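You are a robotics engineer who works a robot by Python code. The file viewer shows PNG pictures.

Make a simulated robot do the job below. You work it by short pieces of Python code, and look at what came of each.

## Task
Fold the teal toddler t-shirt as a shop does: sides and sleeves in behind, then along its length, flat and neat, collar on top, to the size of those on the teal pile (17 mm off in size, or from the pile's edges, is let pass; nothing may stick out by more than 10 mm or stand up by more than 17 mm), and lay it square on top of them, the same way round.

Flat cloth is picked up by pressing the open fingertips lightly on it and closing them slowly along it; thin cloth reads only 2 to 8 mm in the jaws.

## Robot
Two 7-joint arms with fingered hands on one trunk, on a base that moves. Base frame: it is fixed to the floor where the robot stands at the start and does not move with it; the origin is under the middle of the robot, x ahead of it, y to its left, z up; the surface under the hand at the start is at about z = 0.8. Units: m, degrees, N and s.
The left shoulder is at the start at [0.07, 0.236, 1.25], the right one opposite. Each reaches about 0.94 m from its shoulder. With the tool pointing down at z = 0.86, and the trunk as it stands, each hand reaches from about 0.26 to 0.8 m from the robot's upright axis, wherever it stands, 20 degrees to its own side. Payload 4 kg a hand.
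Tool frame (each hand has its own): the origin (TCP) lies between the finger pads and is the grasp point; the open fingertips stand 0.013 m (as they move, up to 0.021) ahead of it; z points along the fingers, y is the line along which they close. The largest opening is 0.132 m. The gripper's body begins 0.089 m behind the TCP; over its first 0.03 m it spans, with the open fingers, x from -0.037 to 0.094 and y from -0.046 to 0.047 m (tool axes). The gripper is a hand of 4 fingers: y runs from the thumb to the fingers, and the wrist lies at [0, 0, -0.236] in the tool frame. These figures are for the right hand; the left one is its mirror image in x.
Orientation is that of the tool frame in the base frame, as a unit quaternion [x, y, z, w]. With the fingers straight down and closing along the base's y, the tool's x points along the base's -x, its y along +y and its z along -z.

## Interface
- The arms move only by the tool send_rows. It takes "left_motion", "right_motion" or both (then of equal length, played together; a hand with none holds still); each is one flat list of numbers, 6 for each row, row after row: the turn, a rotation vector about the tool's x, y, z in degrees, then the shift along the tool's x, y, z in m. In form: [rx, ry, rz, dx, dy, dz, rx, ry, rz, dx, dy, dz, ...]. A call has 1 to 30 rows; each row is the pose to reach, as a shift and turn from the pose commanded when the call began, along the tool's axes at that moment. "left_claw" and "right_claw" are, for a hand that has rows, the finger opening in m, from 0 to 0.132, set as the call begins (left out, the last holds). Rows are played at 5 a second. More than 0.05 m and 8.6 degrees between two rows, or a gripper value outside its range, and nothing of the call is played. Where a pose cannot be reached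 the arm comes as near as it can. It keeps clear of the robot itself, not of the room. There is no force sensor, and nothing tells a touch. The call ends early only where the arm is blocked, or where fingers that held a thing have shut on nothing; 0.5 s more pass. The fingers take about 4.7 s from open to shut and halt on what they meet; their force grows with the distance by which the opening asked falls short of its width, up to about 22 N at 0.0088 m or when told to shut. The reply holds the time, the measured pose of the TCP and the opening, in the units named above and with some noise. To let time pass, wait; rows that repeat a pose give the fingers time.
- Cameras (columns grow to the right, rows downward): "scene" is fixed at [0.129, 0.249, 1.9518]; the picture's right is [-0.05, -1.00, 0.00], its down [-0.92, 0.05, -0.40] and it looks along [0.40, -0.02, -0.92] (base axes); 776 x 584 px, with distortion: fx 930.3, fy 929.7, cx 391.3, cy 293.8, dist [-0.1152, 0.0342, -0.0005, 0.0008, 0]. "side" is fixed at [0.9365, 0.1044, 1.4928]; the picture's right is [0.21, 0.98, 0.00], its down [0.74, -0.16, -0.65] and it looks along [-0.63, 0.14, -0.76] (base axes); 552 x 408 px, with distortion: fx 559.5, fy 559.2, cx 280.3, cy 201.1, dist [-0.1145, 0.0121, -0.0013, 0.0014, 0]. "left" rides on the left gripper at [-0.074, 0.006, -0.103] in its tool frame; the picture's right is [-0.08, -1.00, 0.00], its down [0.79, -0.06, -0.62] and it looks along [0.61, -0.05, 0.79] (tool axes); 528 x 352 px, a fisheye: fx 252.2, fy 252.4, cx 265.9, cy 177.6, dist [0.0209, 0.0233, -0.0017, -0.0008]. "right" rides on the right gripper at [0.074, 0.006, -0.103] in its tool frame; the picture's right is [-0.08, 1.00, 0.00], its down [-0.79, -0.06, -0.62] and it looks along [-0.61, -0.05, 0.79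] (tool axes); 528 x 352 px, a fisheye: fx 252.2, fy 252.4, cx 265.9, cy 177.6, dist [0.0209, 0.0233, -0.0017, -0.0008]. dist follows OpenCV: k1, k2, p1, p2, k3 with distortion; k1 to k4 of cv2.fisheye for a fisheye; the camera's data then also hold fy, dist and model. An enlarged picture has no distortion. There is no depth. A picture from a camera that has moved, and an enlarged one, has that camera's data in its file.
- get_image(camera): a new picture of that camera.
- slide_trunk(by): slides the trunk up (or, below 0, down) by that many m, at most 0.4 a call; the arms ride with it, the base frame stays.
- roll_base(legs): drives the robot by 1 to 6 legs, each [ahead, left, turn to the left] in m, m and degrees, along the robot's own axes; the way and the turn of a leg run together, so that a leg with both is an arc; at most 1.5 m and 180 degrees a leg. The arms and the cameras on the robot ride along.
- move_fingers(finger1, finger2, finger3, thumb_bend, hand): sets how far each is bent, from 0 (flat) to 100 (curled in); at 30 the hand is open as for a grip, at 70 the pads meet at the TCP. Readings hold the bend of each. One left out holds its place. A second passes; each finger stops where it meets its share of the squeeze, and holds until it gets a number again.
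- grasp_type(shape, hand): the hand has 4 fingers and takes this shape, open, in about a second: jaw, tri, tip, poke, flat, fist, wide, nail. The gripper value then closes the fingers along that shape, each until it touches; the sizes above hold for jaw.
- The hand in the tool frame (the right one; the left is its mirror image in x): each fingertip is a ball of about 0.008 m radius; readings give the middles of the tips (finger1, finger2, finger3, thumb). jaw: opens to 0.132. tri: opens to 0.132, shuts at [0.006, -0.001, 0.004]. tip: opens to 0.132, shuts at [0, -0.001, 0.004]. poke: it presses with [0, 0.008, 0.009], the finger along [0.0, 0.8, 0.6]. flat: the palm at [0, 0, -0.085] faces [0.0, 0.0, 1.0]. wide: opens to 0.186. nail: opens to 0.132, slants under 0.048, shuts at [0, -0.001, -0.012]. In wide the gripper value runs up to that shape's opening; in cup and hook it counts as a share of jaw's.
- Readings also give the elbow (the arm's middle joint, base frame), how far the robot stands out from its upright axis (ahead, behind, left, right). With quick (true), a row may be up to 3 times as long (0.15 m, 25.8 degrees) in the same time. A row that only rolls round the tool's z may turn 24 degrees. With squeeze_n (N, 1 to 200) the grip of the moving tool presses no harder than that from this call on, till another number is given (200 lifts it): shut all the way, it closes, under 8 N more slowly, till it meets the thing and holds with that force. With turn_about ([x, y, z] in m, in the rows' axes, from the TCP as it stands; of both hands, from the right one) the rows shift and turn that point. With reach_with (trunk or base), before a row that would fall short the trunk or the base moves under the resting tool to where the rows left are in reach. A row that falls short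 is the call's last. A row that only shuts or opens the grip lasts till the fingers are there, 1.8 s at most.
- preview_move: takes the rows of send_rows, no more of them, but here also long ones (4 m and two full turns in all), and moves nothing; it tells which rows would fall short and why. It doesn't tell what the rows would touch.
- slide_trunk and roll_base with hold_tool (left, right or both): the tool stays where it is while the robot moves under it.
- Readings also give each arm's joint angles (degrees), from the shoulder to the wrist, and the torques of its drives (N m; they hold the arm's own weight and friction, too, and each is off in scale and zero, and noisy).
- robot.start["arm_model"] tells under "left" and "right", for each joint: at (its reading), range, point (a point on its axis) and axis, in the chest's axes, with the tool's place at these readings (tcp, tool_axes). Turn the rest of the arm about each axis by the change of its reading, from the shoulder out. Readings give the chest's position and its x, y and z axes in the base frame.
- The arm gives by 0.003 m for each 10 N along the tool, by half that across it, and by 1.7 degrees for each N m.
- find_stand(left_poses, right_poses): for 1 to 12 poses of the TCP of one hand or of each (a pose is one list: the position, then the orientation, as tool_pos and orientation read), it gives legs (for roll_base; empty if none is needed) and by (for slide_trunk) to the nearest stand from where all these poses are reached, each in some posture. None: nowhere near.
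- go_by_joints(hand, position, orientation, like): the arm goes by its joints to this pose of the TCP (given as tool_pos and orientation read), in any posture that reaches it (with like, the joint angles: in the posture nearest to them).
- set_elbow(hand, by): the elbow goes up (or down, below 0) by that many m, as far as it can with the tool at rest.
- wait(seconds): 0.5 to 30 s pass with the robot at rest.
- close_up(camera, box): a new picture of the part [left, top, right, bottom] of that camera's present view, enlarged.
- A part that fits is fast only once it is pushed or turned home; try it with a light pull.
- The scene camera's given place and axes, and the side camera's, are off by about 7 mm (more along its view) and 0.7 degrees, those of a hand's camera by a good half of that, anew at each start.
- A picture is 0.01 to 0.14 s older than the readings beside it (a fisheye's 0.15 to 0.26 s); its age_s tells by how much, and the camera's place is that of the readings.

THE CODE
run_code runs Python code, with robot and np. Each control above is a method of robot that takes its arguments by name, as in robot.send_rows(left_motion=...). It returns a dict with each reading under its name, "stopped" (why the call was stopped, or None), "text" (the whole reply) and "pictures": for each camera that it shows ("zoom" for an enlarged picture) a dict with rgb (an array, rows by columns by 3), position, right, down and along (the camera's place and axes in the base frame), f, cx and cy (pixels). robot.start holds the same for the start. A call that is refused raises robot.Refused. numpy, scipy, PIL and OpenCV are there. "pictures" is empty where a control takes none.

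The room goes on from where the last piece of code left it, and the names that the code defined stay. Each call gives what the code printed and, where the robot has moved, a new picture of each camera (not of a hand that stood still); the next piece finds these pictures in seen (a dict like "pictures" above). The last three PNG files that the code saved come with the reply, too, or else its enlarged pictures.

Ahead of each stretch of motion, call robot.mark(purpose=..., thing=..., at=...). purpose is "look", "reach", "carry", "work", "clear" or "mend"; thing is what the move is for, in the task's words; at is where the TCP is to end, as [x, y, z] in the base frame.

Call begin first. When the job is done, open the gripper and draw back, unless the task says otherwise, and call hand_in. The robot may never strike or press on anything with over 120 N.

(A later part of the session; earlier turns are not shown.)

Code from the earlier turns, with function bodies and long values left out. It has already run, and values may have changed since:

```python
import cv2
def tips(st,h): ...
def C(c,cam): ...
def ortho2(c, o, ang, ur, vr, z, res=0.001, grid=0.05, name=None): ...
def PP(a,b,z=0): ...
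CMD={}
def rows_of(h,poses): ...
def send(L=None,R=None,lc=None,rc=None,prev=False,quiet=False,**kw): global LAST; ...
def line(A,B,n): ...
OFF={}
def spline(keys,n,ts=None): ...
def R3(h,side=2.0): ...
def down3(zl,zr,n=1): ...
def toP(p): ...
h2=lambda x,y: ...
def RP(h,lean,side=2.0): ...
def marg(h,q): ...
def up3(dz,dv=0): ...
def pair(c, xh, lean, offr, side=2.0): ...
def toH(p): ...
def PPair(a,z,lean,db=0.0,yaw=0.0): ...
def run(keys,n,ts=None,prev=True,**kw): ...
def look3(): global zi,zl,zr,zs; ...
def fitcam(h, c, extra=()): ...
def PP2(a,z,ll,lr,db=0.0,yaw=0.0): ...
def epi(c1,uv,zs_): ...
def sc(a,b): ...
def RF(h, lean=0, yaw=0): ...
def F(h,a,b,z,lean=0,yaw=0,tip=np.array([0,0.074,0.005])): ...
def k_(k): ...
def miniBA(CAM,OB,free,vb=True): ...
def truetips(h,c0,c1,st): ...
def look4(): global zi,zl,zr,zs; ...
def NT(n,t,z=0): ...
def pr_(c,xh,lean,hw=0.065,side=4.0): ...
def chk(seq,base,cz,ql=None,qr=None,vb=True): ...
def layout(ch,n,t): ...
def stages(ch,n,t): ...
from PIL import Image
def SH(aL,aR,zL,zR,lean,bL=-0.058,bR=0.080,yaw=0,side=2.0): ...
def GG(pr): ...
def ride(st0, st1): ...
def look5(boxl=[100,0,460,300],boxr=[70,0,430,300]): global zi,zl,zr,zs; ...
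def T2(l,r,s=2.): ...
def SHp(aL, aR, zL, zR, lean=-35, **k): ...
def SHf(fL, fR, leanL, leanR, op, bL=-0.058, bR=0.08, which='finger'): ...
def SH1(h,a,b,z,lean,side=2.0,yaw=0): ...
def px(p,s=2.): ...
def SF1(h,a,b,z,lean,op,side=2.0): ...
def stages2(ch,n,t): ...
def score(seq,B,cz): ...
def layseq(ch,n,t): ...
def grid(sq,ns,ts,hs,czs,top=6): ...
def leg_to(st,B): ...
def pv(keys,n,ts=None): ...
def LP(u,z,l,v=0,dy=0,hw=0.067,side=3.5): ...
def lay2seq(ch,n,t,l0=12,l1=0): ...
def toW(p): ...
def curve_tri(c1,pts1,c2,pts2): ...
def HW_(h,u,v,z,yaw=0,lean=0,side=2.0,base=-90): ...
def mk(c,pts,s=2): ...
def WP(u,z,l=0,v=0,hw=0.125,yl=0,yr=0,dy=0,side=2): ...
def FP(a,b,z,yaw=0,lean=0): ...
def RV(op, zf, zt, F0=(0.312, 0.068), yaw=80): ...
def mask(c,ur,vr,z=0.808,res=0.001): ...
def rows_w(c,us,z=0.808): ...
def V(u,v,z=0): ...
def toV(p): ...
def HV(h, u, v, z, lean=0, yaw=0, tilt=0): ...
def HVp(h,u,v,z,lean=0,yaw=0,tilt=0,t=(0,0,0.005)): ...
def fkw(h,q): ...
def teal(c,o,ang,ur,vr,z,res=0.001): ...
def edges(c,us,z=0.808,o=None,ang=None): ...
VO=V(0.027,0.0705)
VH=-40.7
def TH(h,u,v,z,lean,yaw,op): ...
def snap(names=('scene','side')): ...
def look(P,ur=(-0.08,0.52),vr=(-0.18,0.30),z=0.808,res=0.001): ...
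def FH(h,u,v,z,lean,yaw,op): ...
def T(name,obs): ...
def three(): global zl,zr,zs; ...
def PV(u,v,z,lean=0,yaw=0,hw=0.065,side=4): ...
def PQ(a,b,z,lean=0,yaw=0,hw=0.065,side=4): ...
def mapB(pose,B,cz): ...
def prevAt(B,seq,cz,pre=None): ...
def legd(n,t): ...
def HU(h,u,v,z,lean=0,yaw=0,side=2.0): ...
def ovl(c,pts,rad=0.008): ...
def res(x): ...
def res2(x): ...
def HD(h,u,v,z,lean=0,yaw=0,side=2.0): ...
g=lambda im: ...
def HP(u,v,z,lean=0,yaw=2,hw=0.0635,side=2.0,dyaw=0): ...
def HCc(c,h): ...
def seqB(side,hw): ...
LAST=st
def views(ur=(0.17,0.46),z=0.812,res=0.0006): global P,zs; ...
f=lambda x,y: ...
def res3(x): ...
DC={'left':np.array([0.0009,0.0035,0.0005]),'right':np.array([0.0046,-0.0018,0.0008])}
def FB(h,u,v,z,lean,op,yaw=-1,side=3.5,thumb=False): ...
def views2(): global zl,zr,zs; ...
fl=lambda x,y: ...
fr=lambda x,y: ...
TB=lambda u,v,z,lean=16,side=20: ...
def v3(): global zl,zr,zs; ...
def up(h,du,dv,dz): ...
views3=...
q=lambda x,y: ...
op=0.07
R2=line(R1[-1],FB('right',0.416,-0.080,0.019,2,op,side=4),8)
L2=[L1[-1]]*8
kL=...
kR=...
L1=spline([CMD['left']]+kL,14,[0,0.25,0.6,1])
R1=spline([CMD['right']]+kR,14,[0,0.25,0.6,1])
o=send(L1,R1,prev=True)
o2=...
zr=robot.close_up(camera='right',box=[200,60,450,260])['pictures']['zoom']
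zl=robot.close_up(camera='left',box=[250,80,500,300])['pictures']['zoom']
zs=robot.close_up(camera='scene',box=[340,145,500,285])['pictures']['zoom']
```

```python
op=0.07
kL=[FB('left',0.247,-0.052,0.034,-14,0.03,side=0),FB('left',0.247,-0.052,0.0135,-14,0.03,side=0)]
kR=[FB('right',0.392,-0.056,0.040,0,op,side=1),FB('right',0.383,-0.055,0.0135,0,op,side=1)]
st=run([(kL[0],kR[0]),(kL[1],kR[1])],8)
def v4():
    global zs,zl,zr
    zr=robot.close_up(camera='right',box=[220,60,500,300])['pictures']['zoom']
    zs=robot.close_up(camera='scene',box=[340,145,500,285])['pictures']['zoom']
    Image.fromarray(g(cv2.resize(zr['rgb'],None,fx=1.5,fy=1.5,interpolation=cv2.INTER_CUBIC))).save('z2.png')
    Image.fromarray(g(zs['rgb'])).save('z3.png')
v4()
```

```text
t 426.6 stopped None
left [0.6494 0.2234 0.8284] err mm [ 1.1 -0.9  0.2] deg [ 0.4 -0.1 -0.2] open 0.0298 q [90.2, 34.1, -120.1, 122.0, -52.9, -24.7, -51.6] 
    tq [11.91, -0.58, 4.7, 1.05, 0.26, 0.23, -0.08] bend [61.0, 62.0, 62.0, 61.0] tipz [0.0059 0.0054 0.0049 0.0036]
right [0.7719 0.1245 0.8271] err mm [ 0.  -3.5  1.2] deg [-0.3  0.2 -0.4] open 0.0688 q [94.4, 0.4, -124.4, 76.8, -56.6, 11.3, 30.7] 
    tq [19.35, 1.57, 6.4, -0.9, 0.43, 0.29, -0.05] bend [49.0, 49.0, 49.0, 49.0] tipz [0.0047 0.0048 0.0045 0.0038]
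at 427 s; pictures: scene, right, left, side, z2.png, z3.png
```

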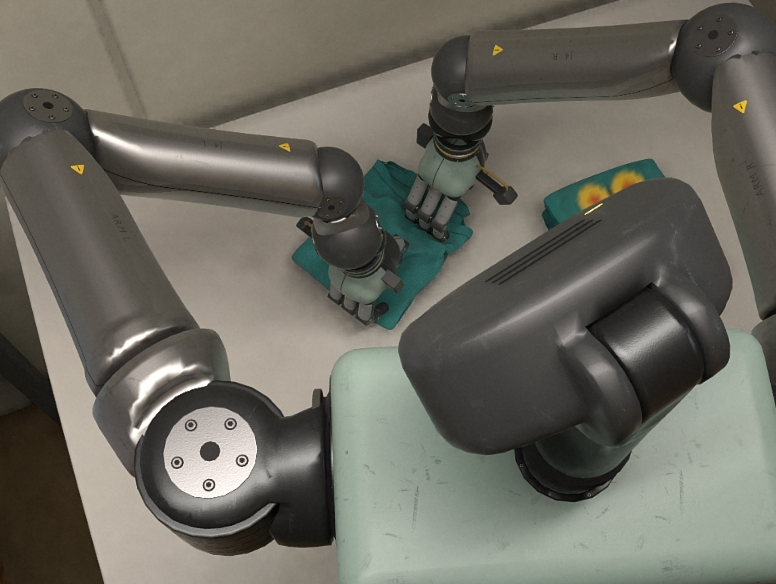

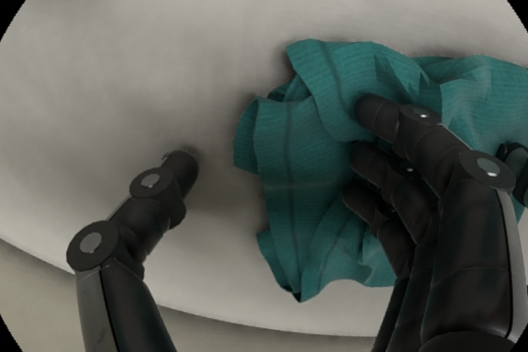

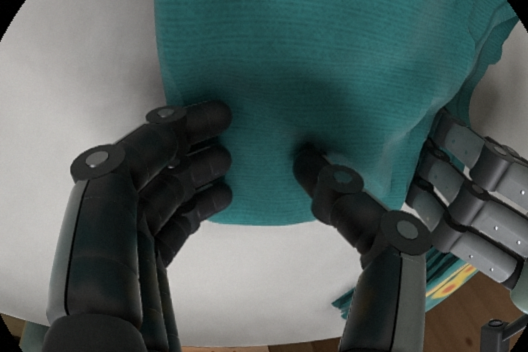

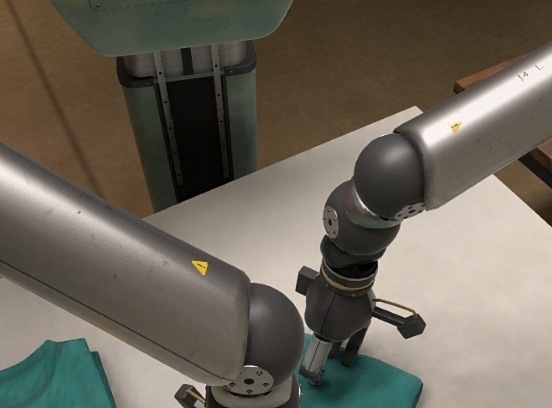

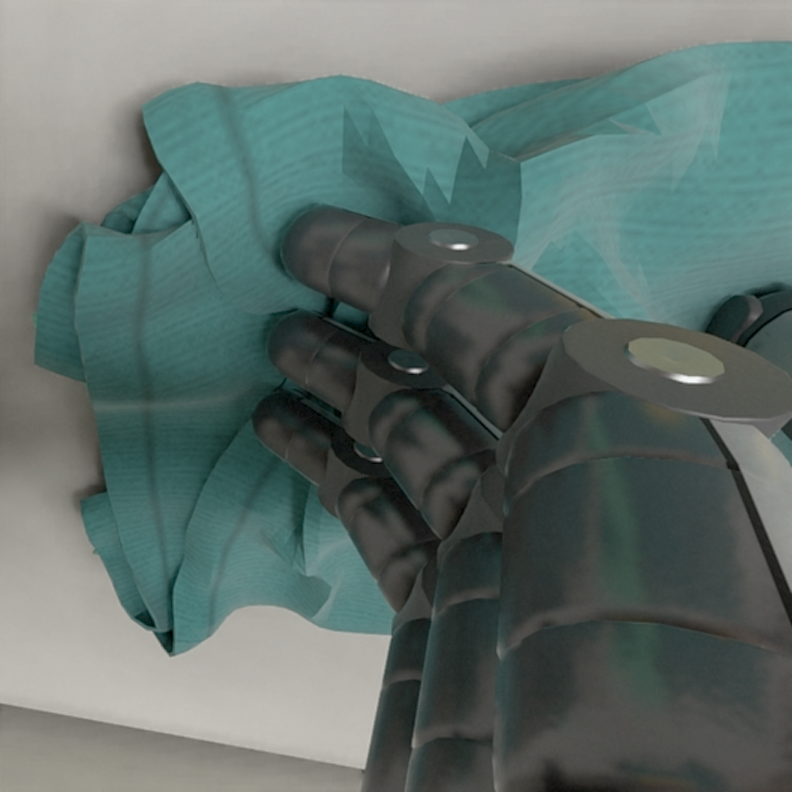

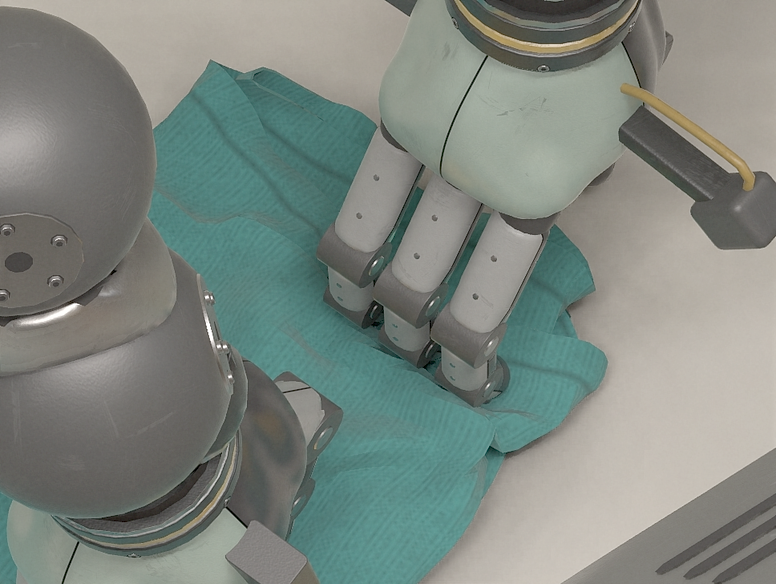

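```python
R2=line(CMD['right'],FB('right',0.417,-0.054,0.0118,0,op,side=1),8)
st=send(R=R2)
v4()
```

```text
t 428.7 stopped None
left [0.6497 0.2231 0.8292] err mm [ 1.4 -1.2  1. ] deg [ 0.4 -0.1 -0.2] open 0.0295 q [90.3, 34.1, -120.0, 122.1, -53.0, -24.7, -51.5] 
    tq [11.02, 0.37, 3.9, 1.61, -0.14, 0.52, -0.11] bend [61.0, 61.0, 61.0, 61.0] tipz [0.0049 0.006  0.006  0.0036]
right [0.7975 0.1027 0.8255] err mm [-0.8 -3.9  1.3] deg [-0.3  0.3 -0.5] open 0.0704 q [94.1, 1.5, -125.8, 72.4, -56.0, 13.8, 26.2] 
    tq [21.09, 1.93, 5.29, -2.2, -0.02, -0.53, -0.05] bend [47.0, 49.0, 49.0, 49.0] tipz [0.0059 0.0048 0.0054 0.0038]
at 429 s; pictures: scene, right, side, z2.png, z3.png
```

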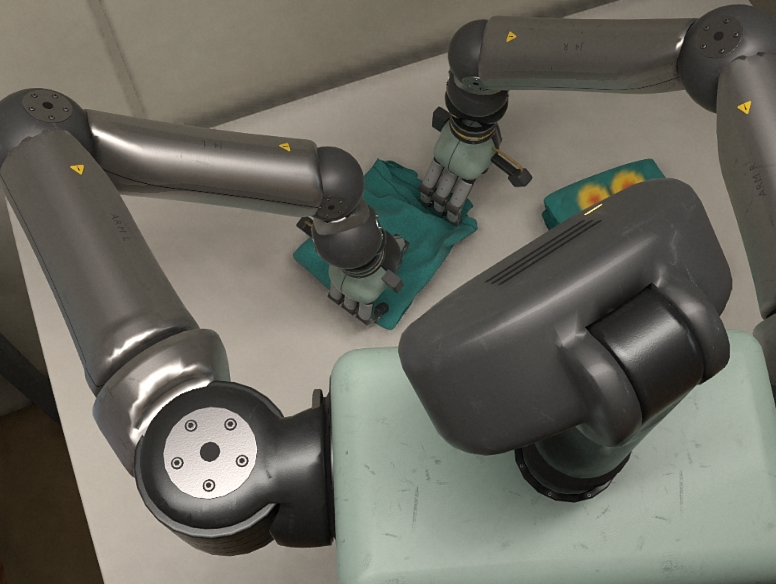

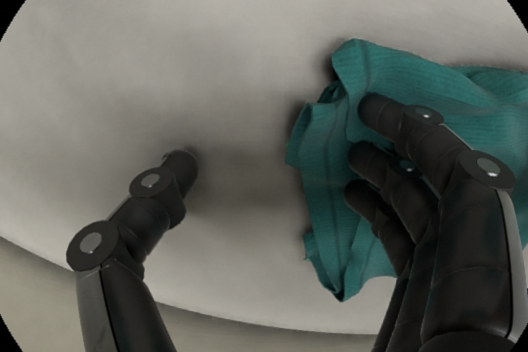

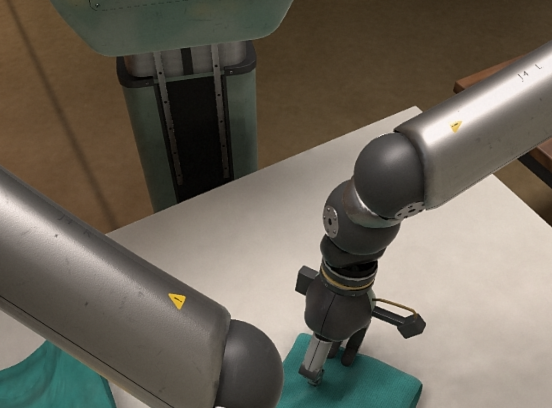

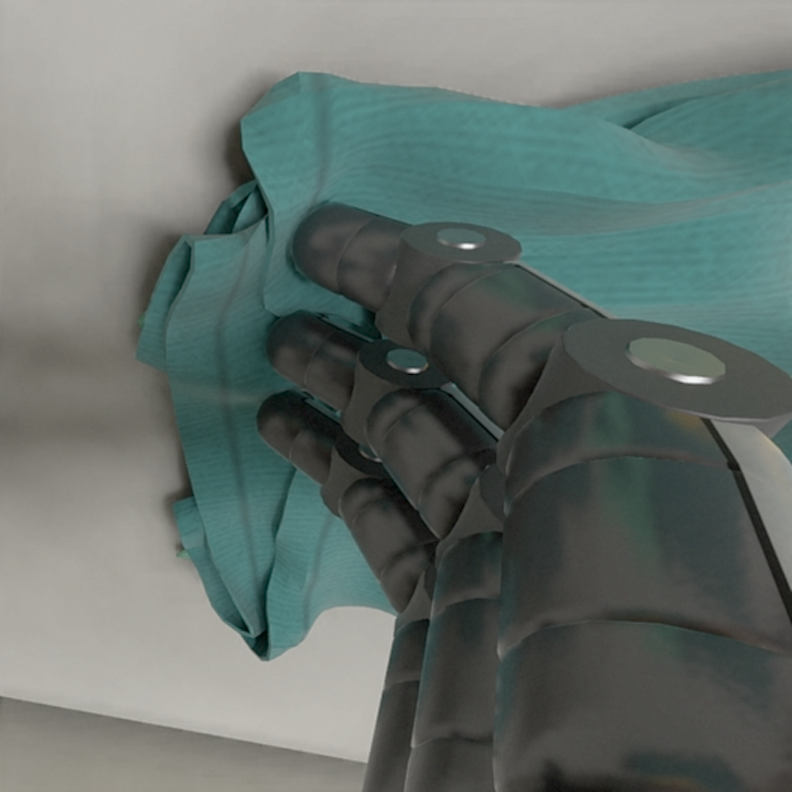

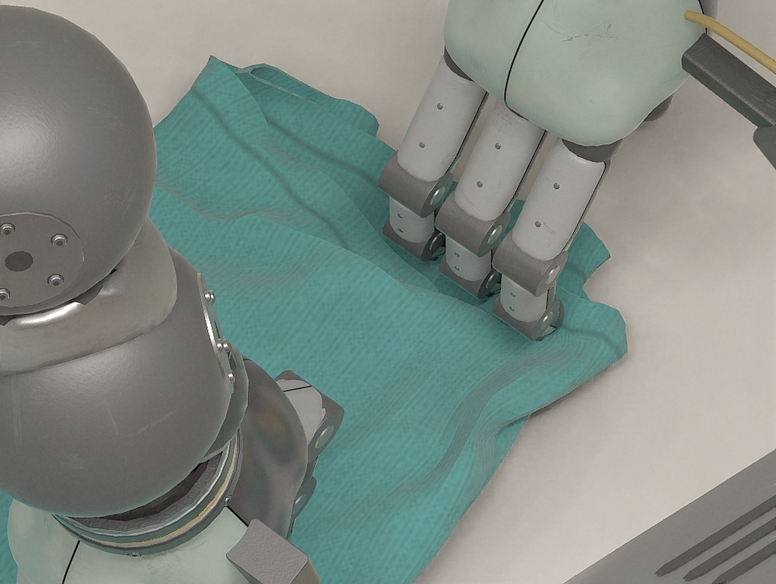

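```python
R2=spline([CMD['right'],FB('right',0.416,-0.054,0.026,0,op,side=1),FB('right',0.425,-0.050,0.066,0,op,side=1)],6)
st=send(R=R2)
v4()
zl=robot.close_up(camera='left',box=[330,0,528,200])['pictures']['zoom']
Image.fromarray(g(np.hstack([ortho2(c,VO,VH,(0.30,0.47),(-0.09,0.13),0.804+0.022,0.0003,0.02) for c in (HCc(zr,'right'),C(zs,'scene'))]))).save('o.png')
```

```text
t 430.4 stopped None
left [0.6496 0.2234 0.8291] err mm [ 1.3 -0.9  0.9] deg [ 0.5 -0.1 -0.2] open 0.0295 q [90.9, 34.2, -119.8, 122.6, -53.5, -24.3, -50.9] 
    tq [10.82, -0.25, 4.08, 1.39, -0.1, 0.33, -0.09] bend [61.0, 61.0, 61.0, 61.0] tipz [0.0049 0.0057 0.005  0.0036]
right [0.8071 0.1004 0.8787] err mm [ 0.1 -4.   0.3] deg [-0.3  0.1 -0.4] open 0.0691 q [101.0, 2.7, -125.1, 76.0, -57.8, 18.1, 27.4] 
    tq [21.21, 2.06, 6.62, -2.3, 0.31, 0.11, -0.04] bend [49.0, 49.0, 49.0, 49.0] tipz [0.0051 0.0048 0.0054 0.0038]
at 430 s; pictures: scene, right, side, z2.png, z3.png, o.png
```

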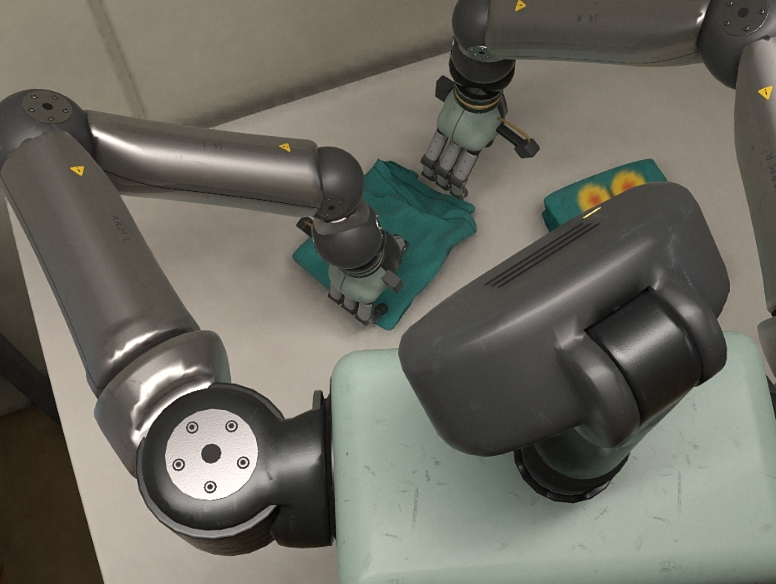

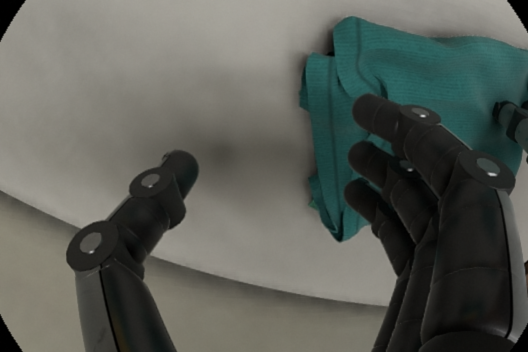

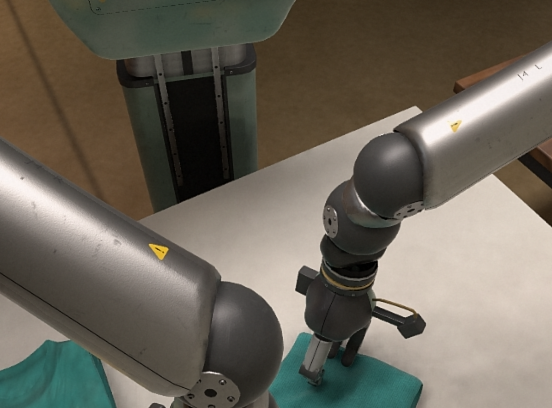

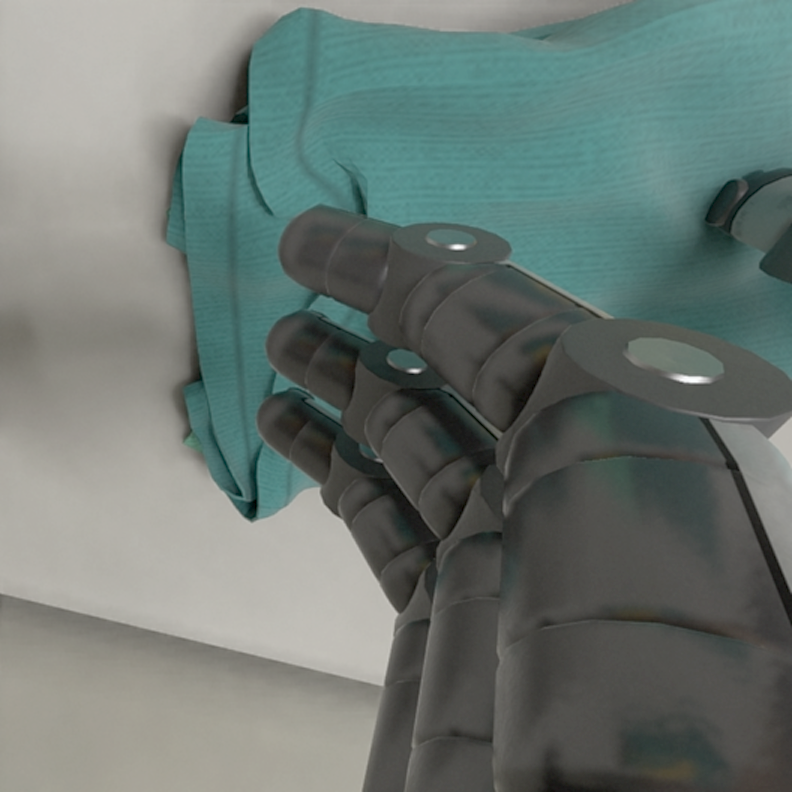

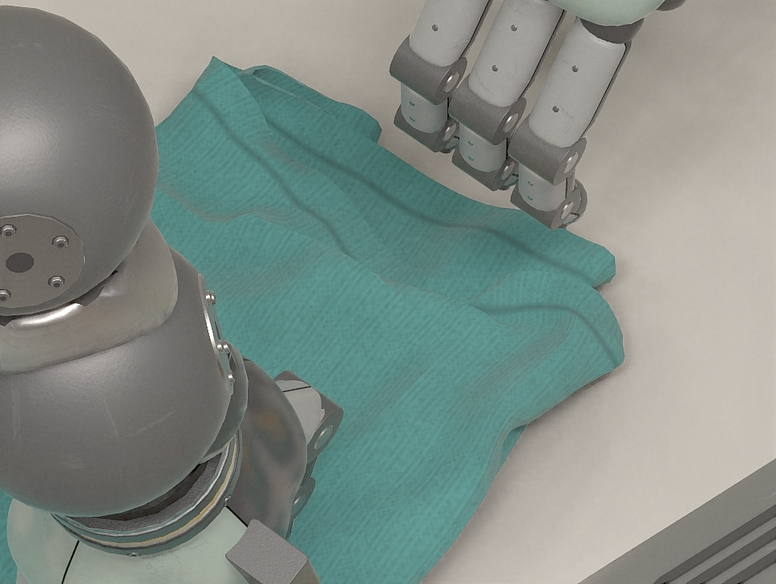

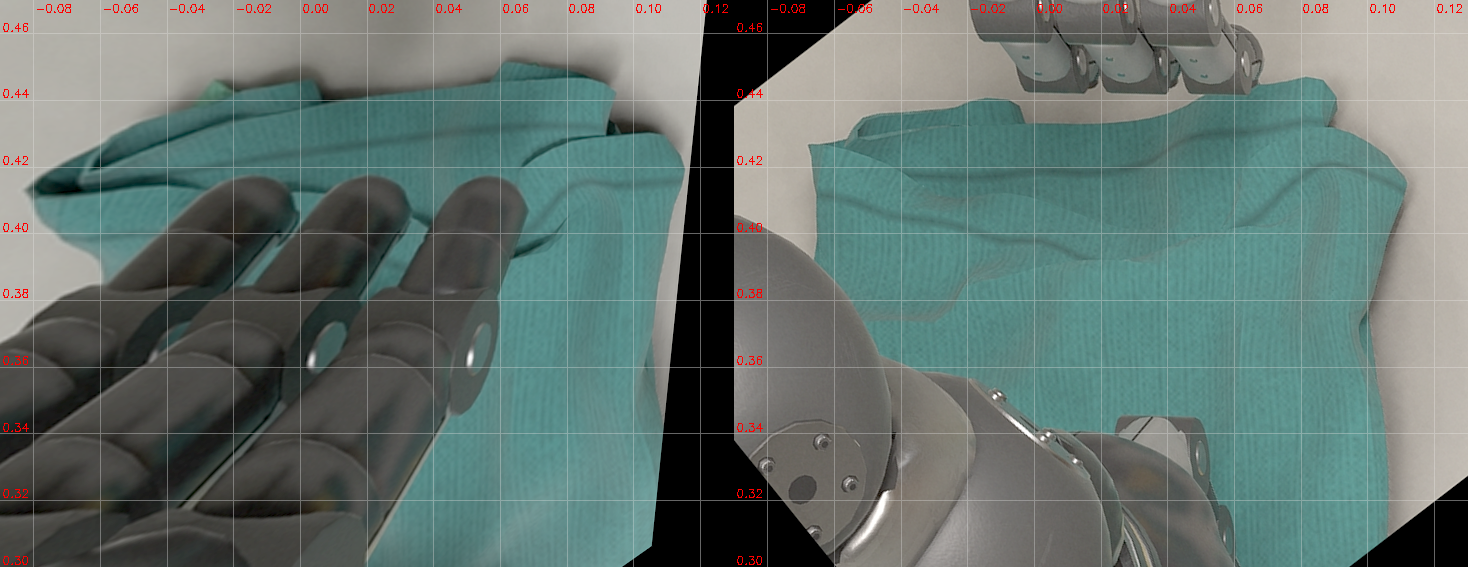

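```python
robot.mark(purpose='reach',thing='teal t-shirt: open end, hem and shoulders together',at=V(0.42,-0.014,0.016).tolist())
op=0.07
kL=[FB('left',0.250,-0.048,0.050,-12,0.04,side=0),FB('left',0.31,0.025,0.072,-3,0.06,side=3),FB('left',0.374,0.051,0.058,5,op,side=4.5),FB('left',0.377,0.050,0.0140,5,op,side=4.5)]
kR=[FB('right',0.415,-0.060,0.066,1,op,side=2),FB('right',0.392,-0.076,0.064,4,op,side=4),FB('right',0.381,-0.077,0.050,5.3,op,side=4.5),FB('right',0.380,-0.076,0.0128,5.3,op,side=4.5)]
keys=list(zip(kL,kR))
print(pv(keys,20,[0,0.15,0.45,0.75,1]))
st=run(keys,20,[0,0.15,0.45,0.75,1],lc=op)
if st:
    views3()
```

```text
['every row is in reach', 'left fingertips at the last pose, as now bent (base frame): [[0.828, 0.234, 0.814], [0.813, 0.216, 0.814], [0.798, 0.199, 0.817], [0.848, 0.185, 0.813]]']
t 434.9 stopped None
left [0.8312 0.2003 0.8195] err mm [ 1.  -2.1  0. ] deg [ 0.4 -0.3 -0.3] open 0.0694 q [88.8, 3.2, -122.9, 54.8, -65.6, 22.2, -76.9] 
    tq [17.93, -1.02, 3.91, -2.99, -0.11, 0.21, -0.09] bend [49.0, 49.0, 49.0, 49.0] tipz [0.0051 0.0049 0.0044 0.0038]
right [0.756  0.1097 0.8233] err mm [ 0.1 -4.   2.1] deg [ 0.1 -0.1 -0.2] open 0.0691 q [94.1, 9.1, -123.1, 85.2, -51.1, 8.7, 29.9] 
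    tq [19.68, 1.8, 6.75, -0.49, 0.43, 0.12, -0.04] bend [49.0, 49.0, 49.0, 49.0] tipz [0.0051 0.0048 0.0046 0.0038]
[[0.3792 0.0727 0.0123]
 [0.3797 0.0498 0.0141]
 [0.3789 0.0261 0.0163]
 [0.4657 0.0479 0.0076]]
[[ 0.3825 -0.1019  0.0129]
 [ 0.3824 -0.0782  0.0152]
 [ 0.3828 -0.0555  0.0173]
 [ 0.4689 -0.081   0.0081]]
at 435 s; pictures: scene, right, left, side, z2.png, z1.png
```

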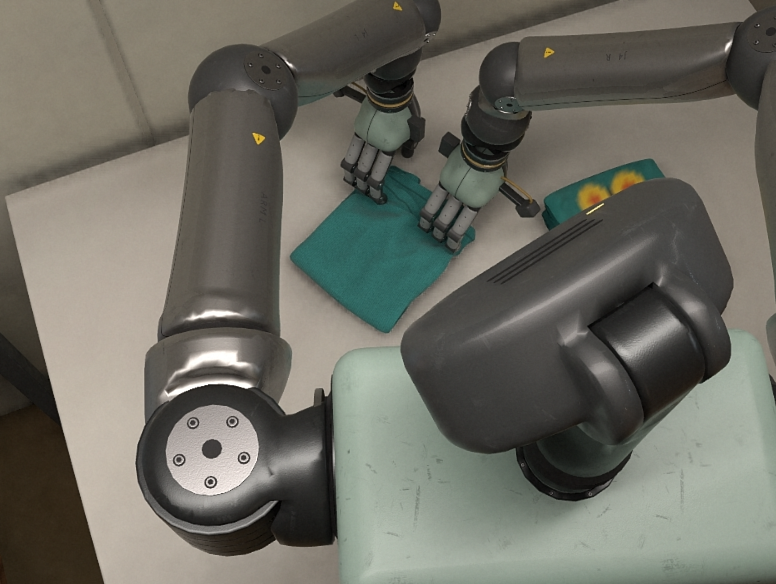

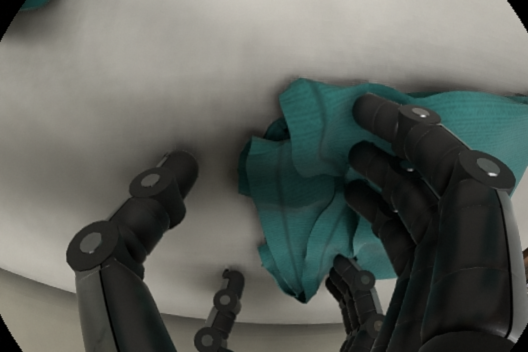

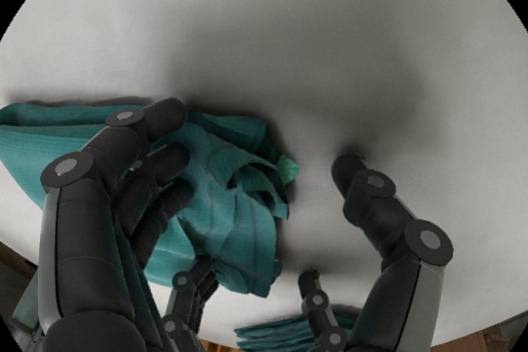

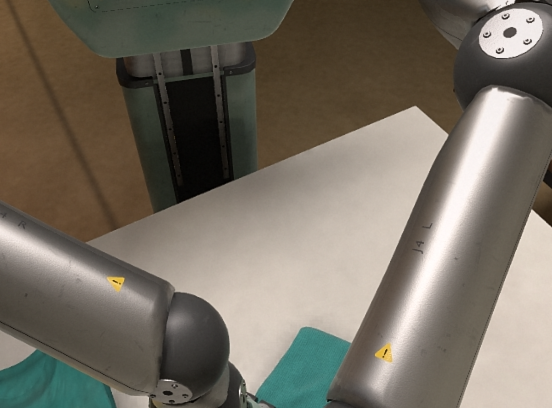

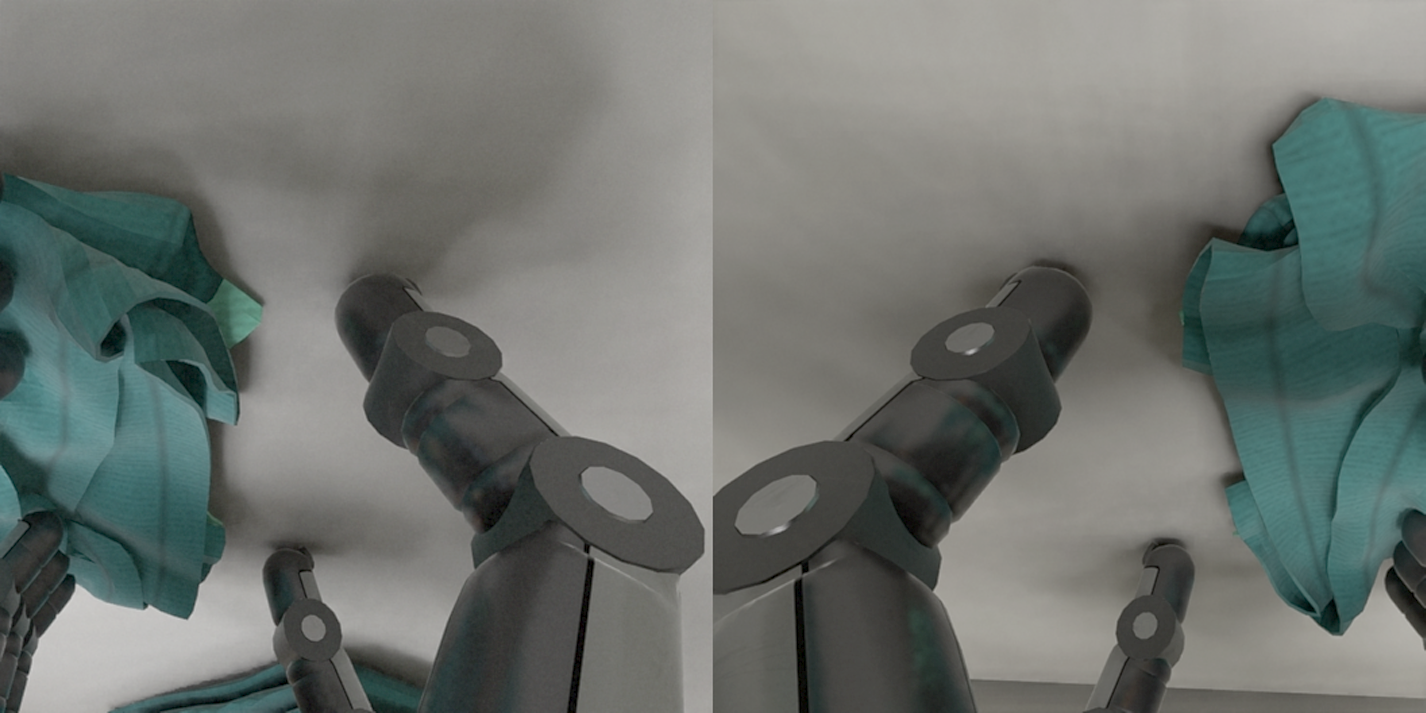

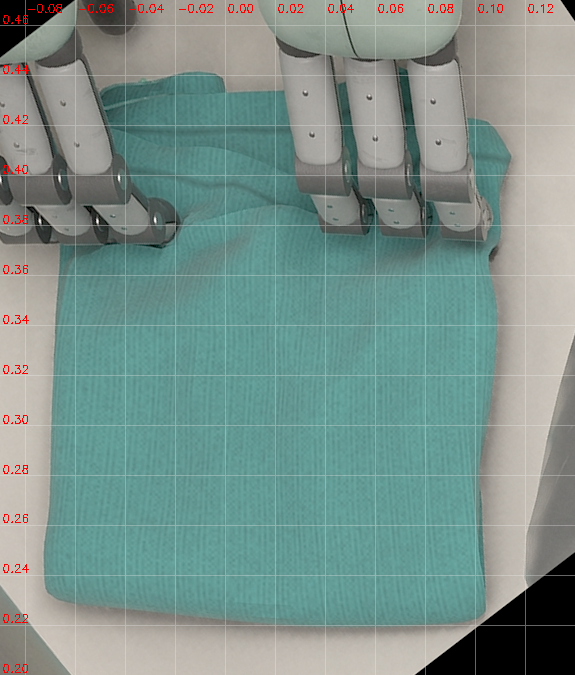

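```python
robot.mark(purpose='carry',thing='folded teal t-shirt',at=PP(-0.10,0,0.03).tolist())
def closeB(o0,o1,zl_=(0.0076,0.0076),zr_=(0.0060,0.0060),extra=1):
    L=[];R=[];n=int(np.ceil((o0-o1)/0.0056))
    for k in range(1,n+1+extra):
        o_=max(o1,o0-0.0056*k);s_=(o0-o_)/(o0-o1);d=o_+0.017
        ll=np.degrees(np.arcsin(min(0.0076/d,0.26)));lr=np.degrees(np.arcsin(min(0.008/d,0.29)))
        L.append(FB('left',0.377+d*np.cos(np.radians(ll)),0.050,zl_[0]+s_*(zl_[1]-zl_[0]),ll,o_,side=4.5,thumb=True))
        R.append(FB('right',0.380+d*np.cos(np.radians(lr)),-0.076,zr_[0]+s_*(zr_[1]-zr_[0]),lr,o_,side=4.5,thumb=True))
    print([np.round((L[0][0]-CMD['left'][0])*1000,1),np.round((R[0][0]-CMD['right'][0])*1000,1)])
    return L,R
L,R=closeB(0.07,0.034,(0.0074,0.0074),(0.0058,0.0058))
o=send(L,R,prev=True)
if 'every row' in o['text']:
    st=send(L,R,lc=0.034,rc=0.034)
    views2()
    for h in ('left','right'): print(np.round([toV(p+OFF[h])+DC[h] for p in tips(LAST,h)],4))
```

```text
[array([-1.3,  2.9, -0. ]), array([-1.2,  3. ,  0. ])]
every row is in reach
left fingertips at the last pose, as now bent (base frame): [[0.8, 0.26, 0.818], [0.785, 0.242, 0.82], [0.77, 0.225, 0.821], [0.849, 0.185, 0.807]]
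right fingertips at the last pose, as now bent (base frame): [[0.696, 0.135, 0.821], [0.711, 0.152, 0.823], [0.726, 0.17, 0.825], [0.775, 0.094, 0.811]]
t 437.0 stopped None
left [0.8183 0.2126 0.819 ] err mm [ 1.  -2.4 -0.5] deg [ 0.5 -0.  -0.3] open 0.0205 q [88.8, 2.3, -124.4, 53.8, -68.5, 24.5, -77.8] 
    tq [17.79, -0.84, 3.52, -2.89, -0.45, 0.2, -0.09] bend [65.0, 65.0, 65.0, 64.0] tipz [0.0048 0.0042 0.0038 0.0023]
right [0.7429 0.1222 0.8227] err mm [-0.2 -4.1  1.5] deg [-0.1  0.2 -0.3] open 0.022 q [92.9, 9.4, -121.8, 84.8, -50.8, 11.2, 29.7] 
    tq [18.98, 0.82, 6.89, 0.19, 0.48, 0.31, -0.01] bend [65.0, 65.0, 64.0, 64.0] tipz [0.0041 0.0041 0.0037 0.0018]
[[0.3884 0.0723 0.0108]
 [0.3868 0.0492 0.0133]
 [0.3872 0.027  0.0152]
 [0.4212 0.0492 0.0098]]
[[ 0.3893 -0.1007  0.0124]
 [ 0.3908 -0.0795  0.0138]
 [ 0.3902 -0.0552  0.0163]
 [ 0.4242 -0.0795  0.0108]]
at 437 s; pictures: scene, right, left, side, z2.png, z1.png
```

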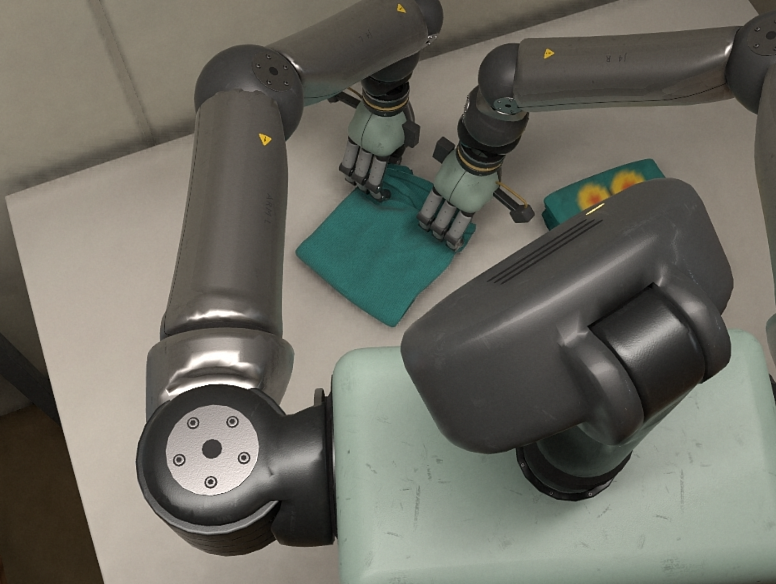

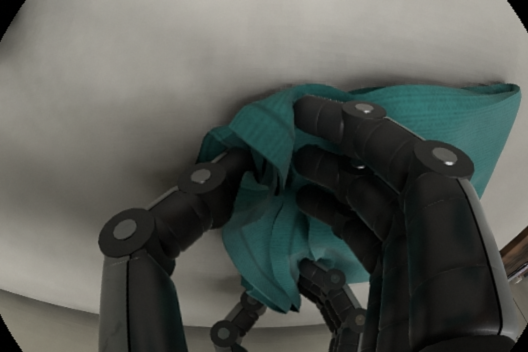

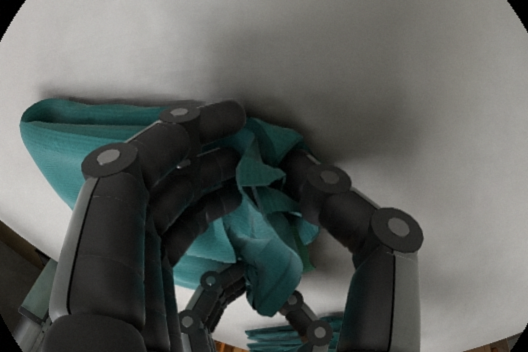

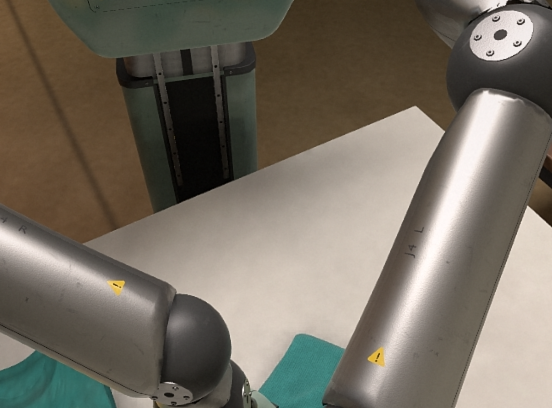

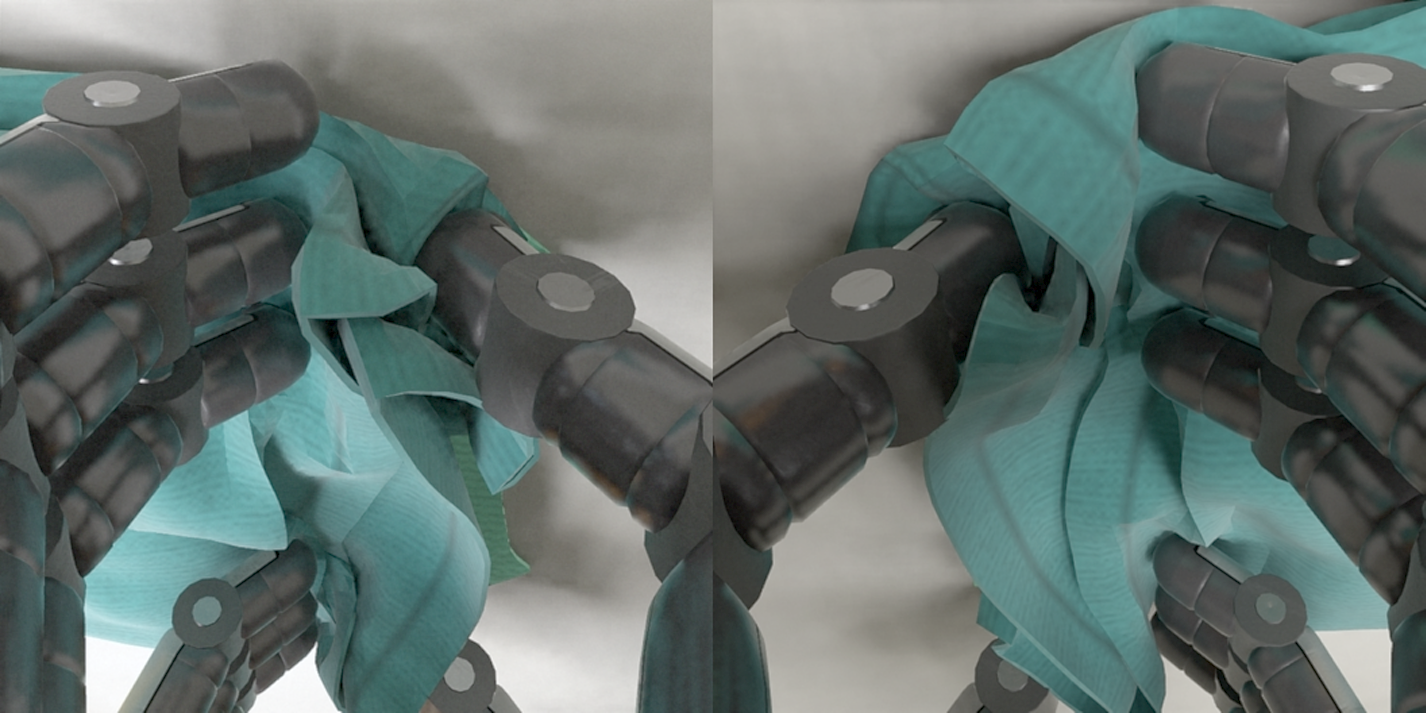

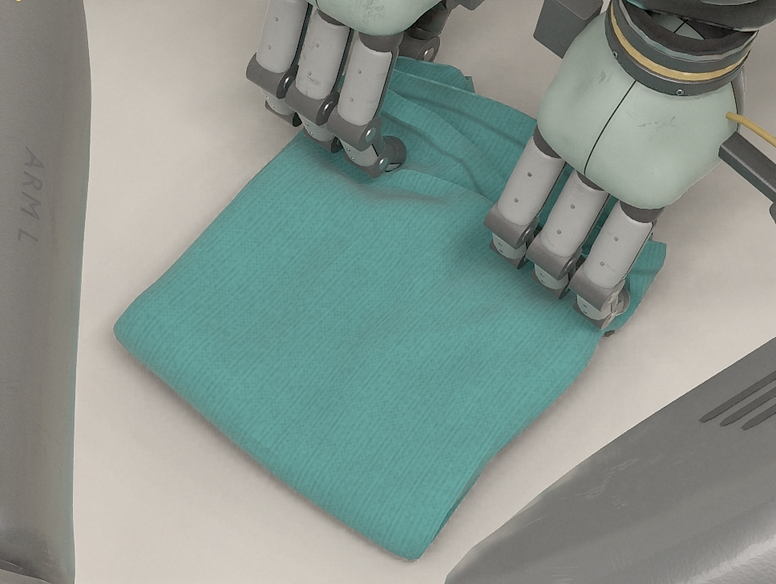

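```python
robot.mark(purpose='mend',thing='teal t-shirt: thumbs back outside the shoulder edge',at=V(0.43,-0.014,0.014).tolist())
uL,uR=0.385,0.388
L=[];R=[];n=11
for k in range(1,n+1):
    o_=min(0.064,0.021+0.0056*k);d=o_+0.017
    hz=0.002+0.005*np.sin(np.pi*min(1,k/9)) if k<9 else (0.004,0.0072,0.0072)[k-9]   # fingers above thumb
    hz=(0.003,0.001,0.0,0.0,0.0,0.0,0.001,0.003,0.006,0.0075,0.0075)[k-1]
    dz=(0,0,0,0,0,0,0,0,-0.001,-0.0025,-0.0025)[k-1]
    ll=np.degrees(np.arcsin(hz/d))
    L.append(FB('left',uL,0.050,0.0140+dz,ll,o_,side=4));R.append(FB('right',uR,-0.076,0.0128+dz,ll+0.3,o_,side=4))
print([np.round((L[0][0]-CMD['left'][0])*1000,1),np.round((R[0][0]-CMD['right'][0])*1000,1)])
o=send(L,R,prev=True)
if 'every row' in o['text']:
    st=send(L,R,lc=0.064,rc=0.064)
    views2()
    for h in ('left','right'): print(np.round([toV(p+OFF[h])+DC[h] for p in tips(LAST,h)],4))
```

```text
[array([ 2.7, -3.4,  2.3]), array([ 2.7, -3.4,  2.4])]
every row is in reach
left fingertips at the last pose, as now bent (base frame): [[0.837, 0.226, 0.811], [0.821, 0.209, 0.813], [0.807, 0.191, 0.815], [0.847, 0.187, 0.812]]
right fingertips at the last pose, as now bent (base frame): [[0.731, 0.102, 0.815], [0.747, 0.119, 0.817], [0.761, 0.136, 0.818], [0.772, 0.096, 0.815]]
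t 439.3 stopped None
left [0.8353 0.1968 0.8189] err mm [ 1.3 -2.4  1.9] deg [ 0.1 -0.  -0.2] open 0.0626 q [88.2, 1.4, -123.5, 51.4, -66.2, 23.5, -78.1] 
    tq [16.22, -1.07, 3.26, -2.82, 0.45, -0.1, -0.1] bend [51.0, 51.0, 51.0, 51.0] tipz [0.0061 0.0044 0.0061 0.0027]
right [0.7588 0.1068 0.8218] err mm [-1.  -3.7  3.1] deg [-0.   0.1 -0.4] open 0.0635 q [94.2, 8.5, -124.1, 83.6, -50.8, 10.7, 29.3] 
    tq [18.16, 1.85, 5.37, -0.79, 0.1, -0.04, -0.05] bend [51.0, 51.0, 51.0, 51.0] tipz [0.0055 0.0039 0.0051 0.0032]
[[0.3877 0.0722 0.0108]
 [0.3883 0.0493 0.0139]
 [0.3868 0.0266 0.0139]
 [0.4683 0.0475 0.0081]]
[[ 0.3889 -0.1016  0.0114]
 [ 0.3902 -0.0791  0.0145]
 [ 0.3903 -0.0562  0.0148]
 [ 0.4702 -0.0808  0.0072]]
at 439 s; pictures: scene, right, left, side, z2.png, z1.png
```

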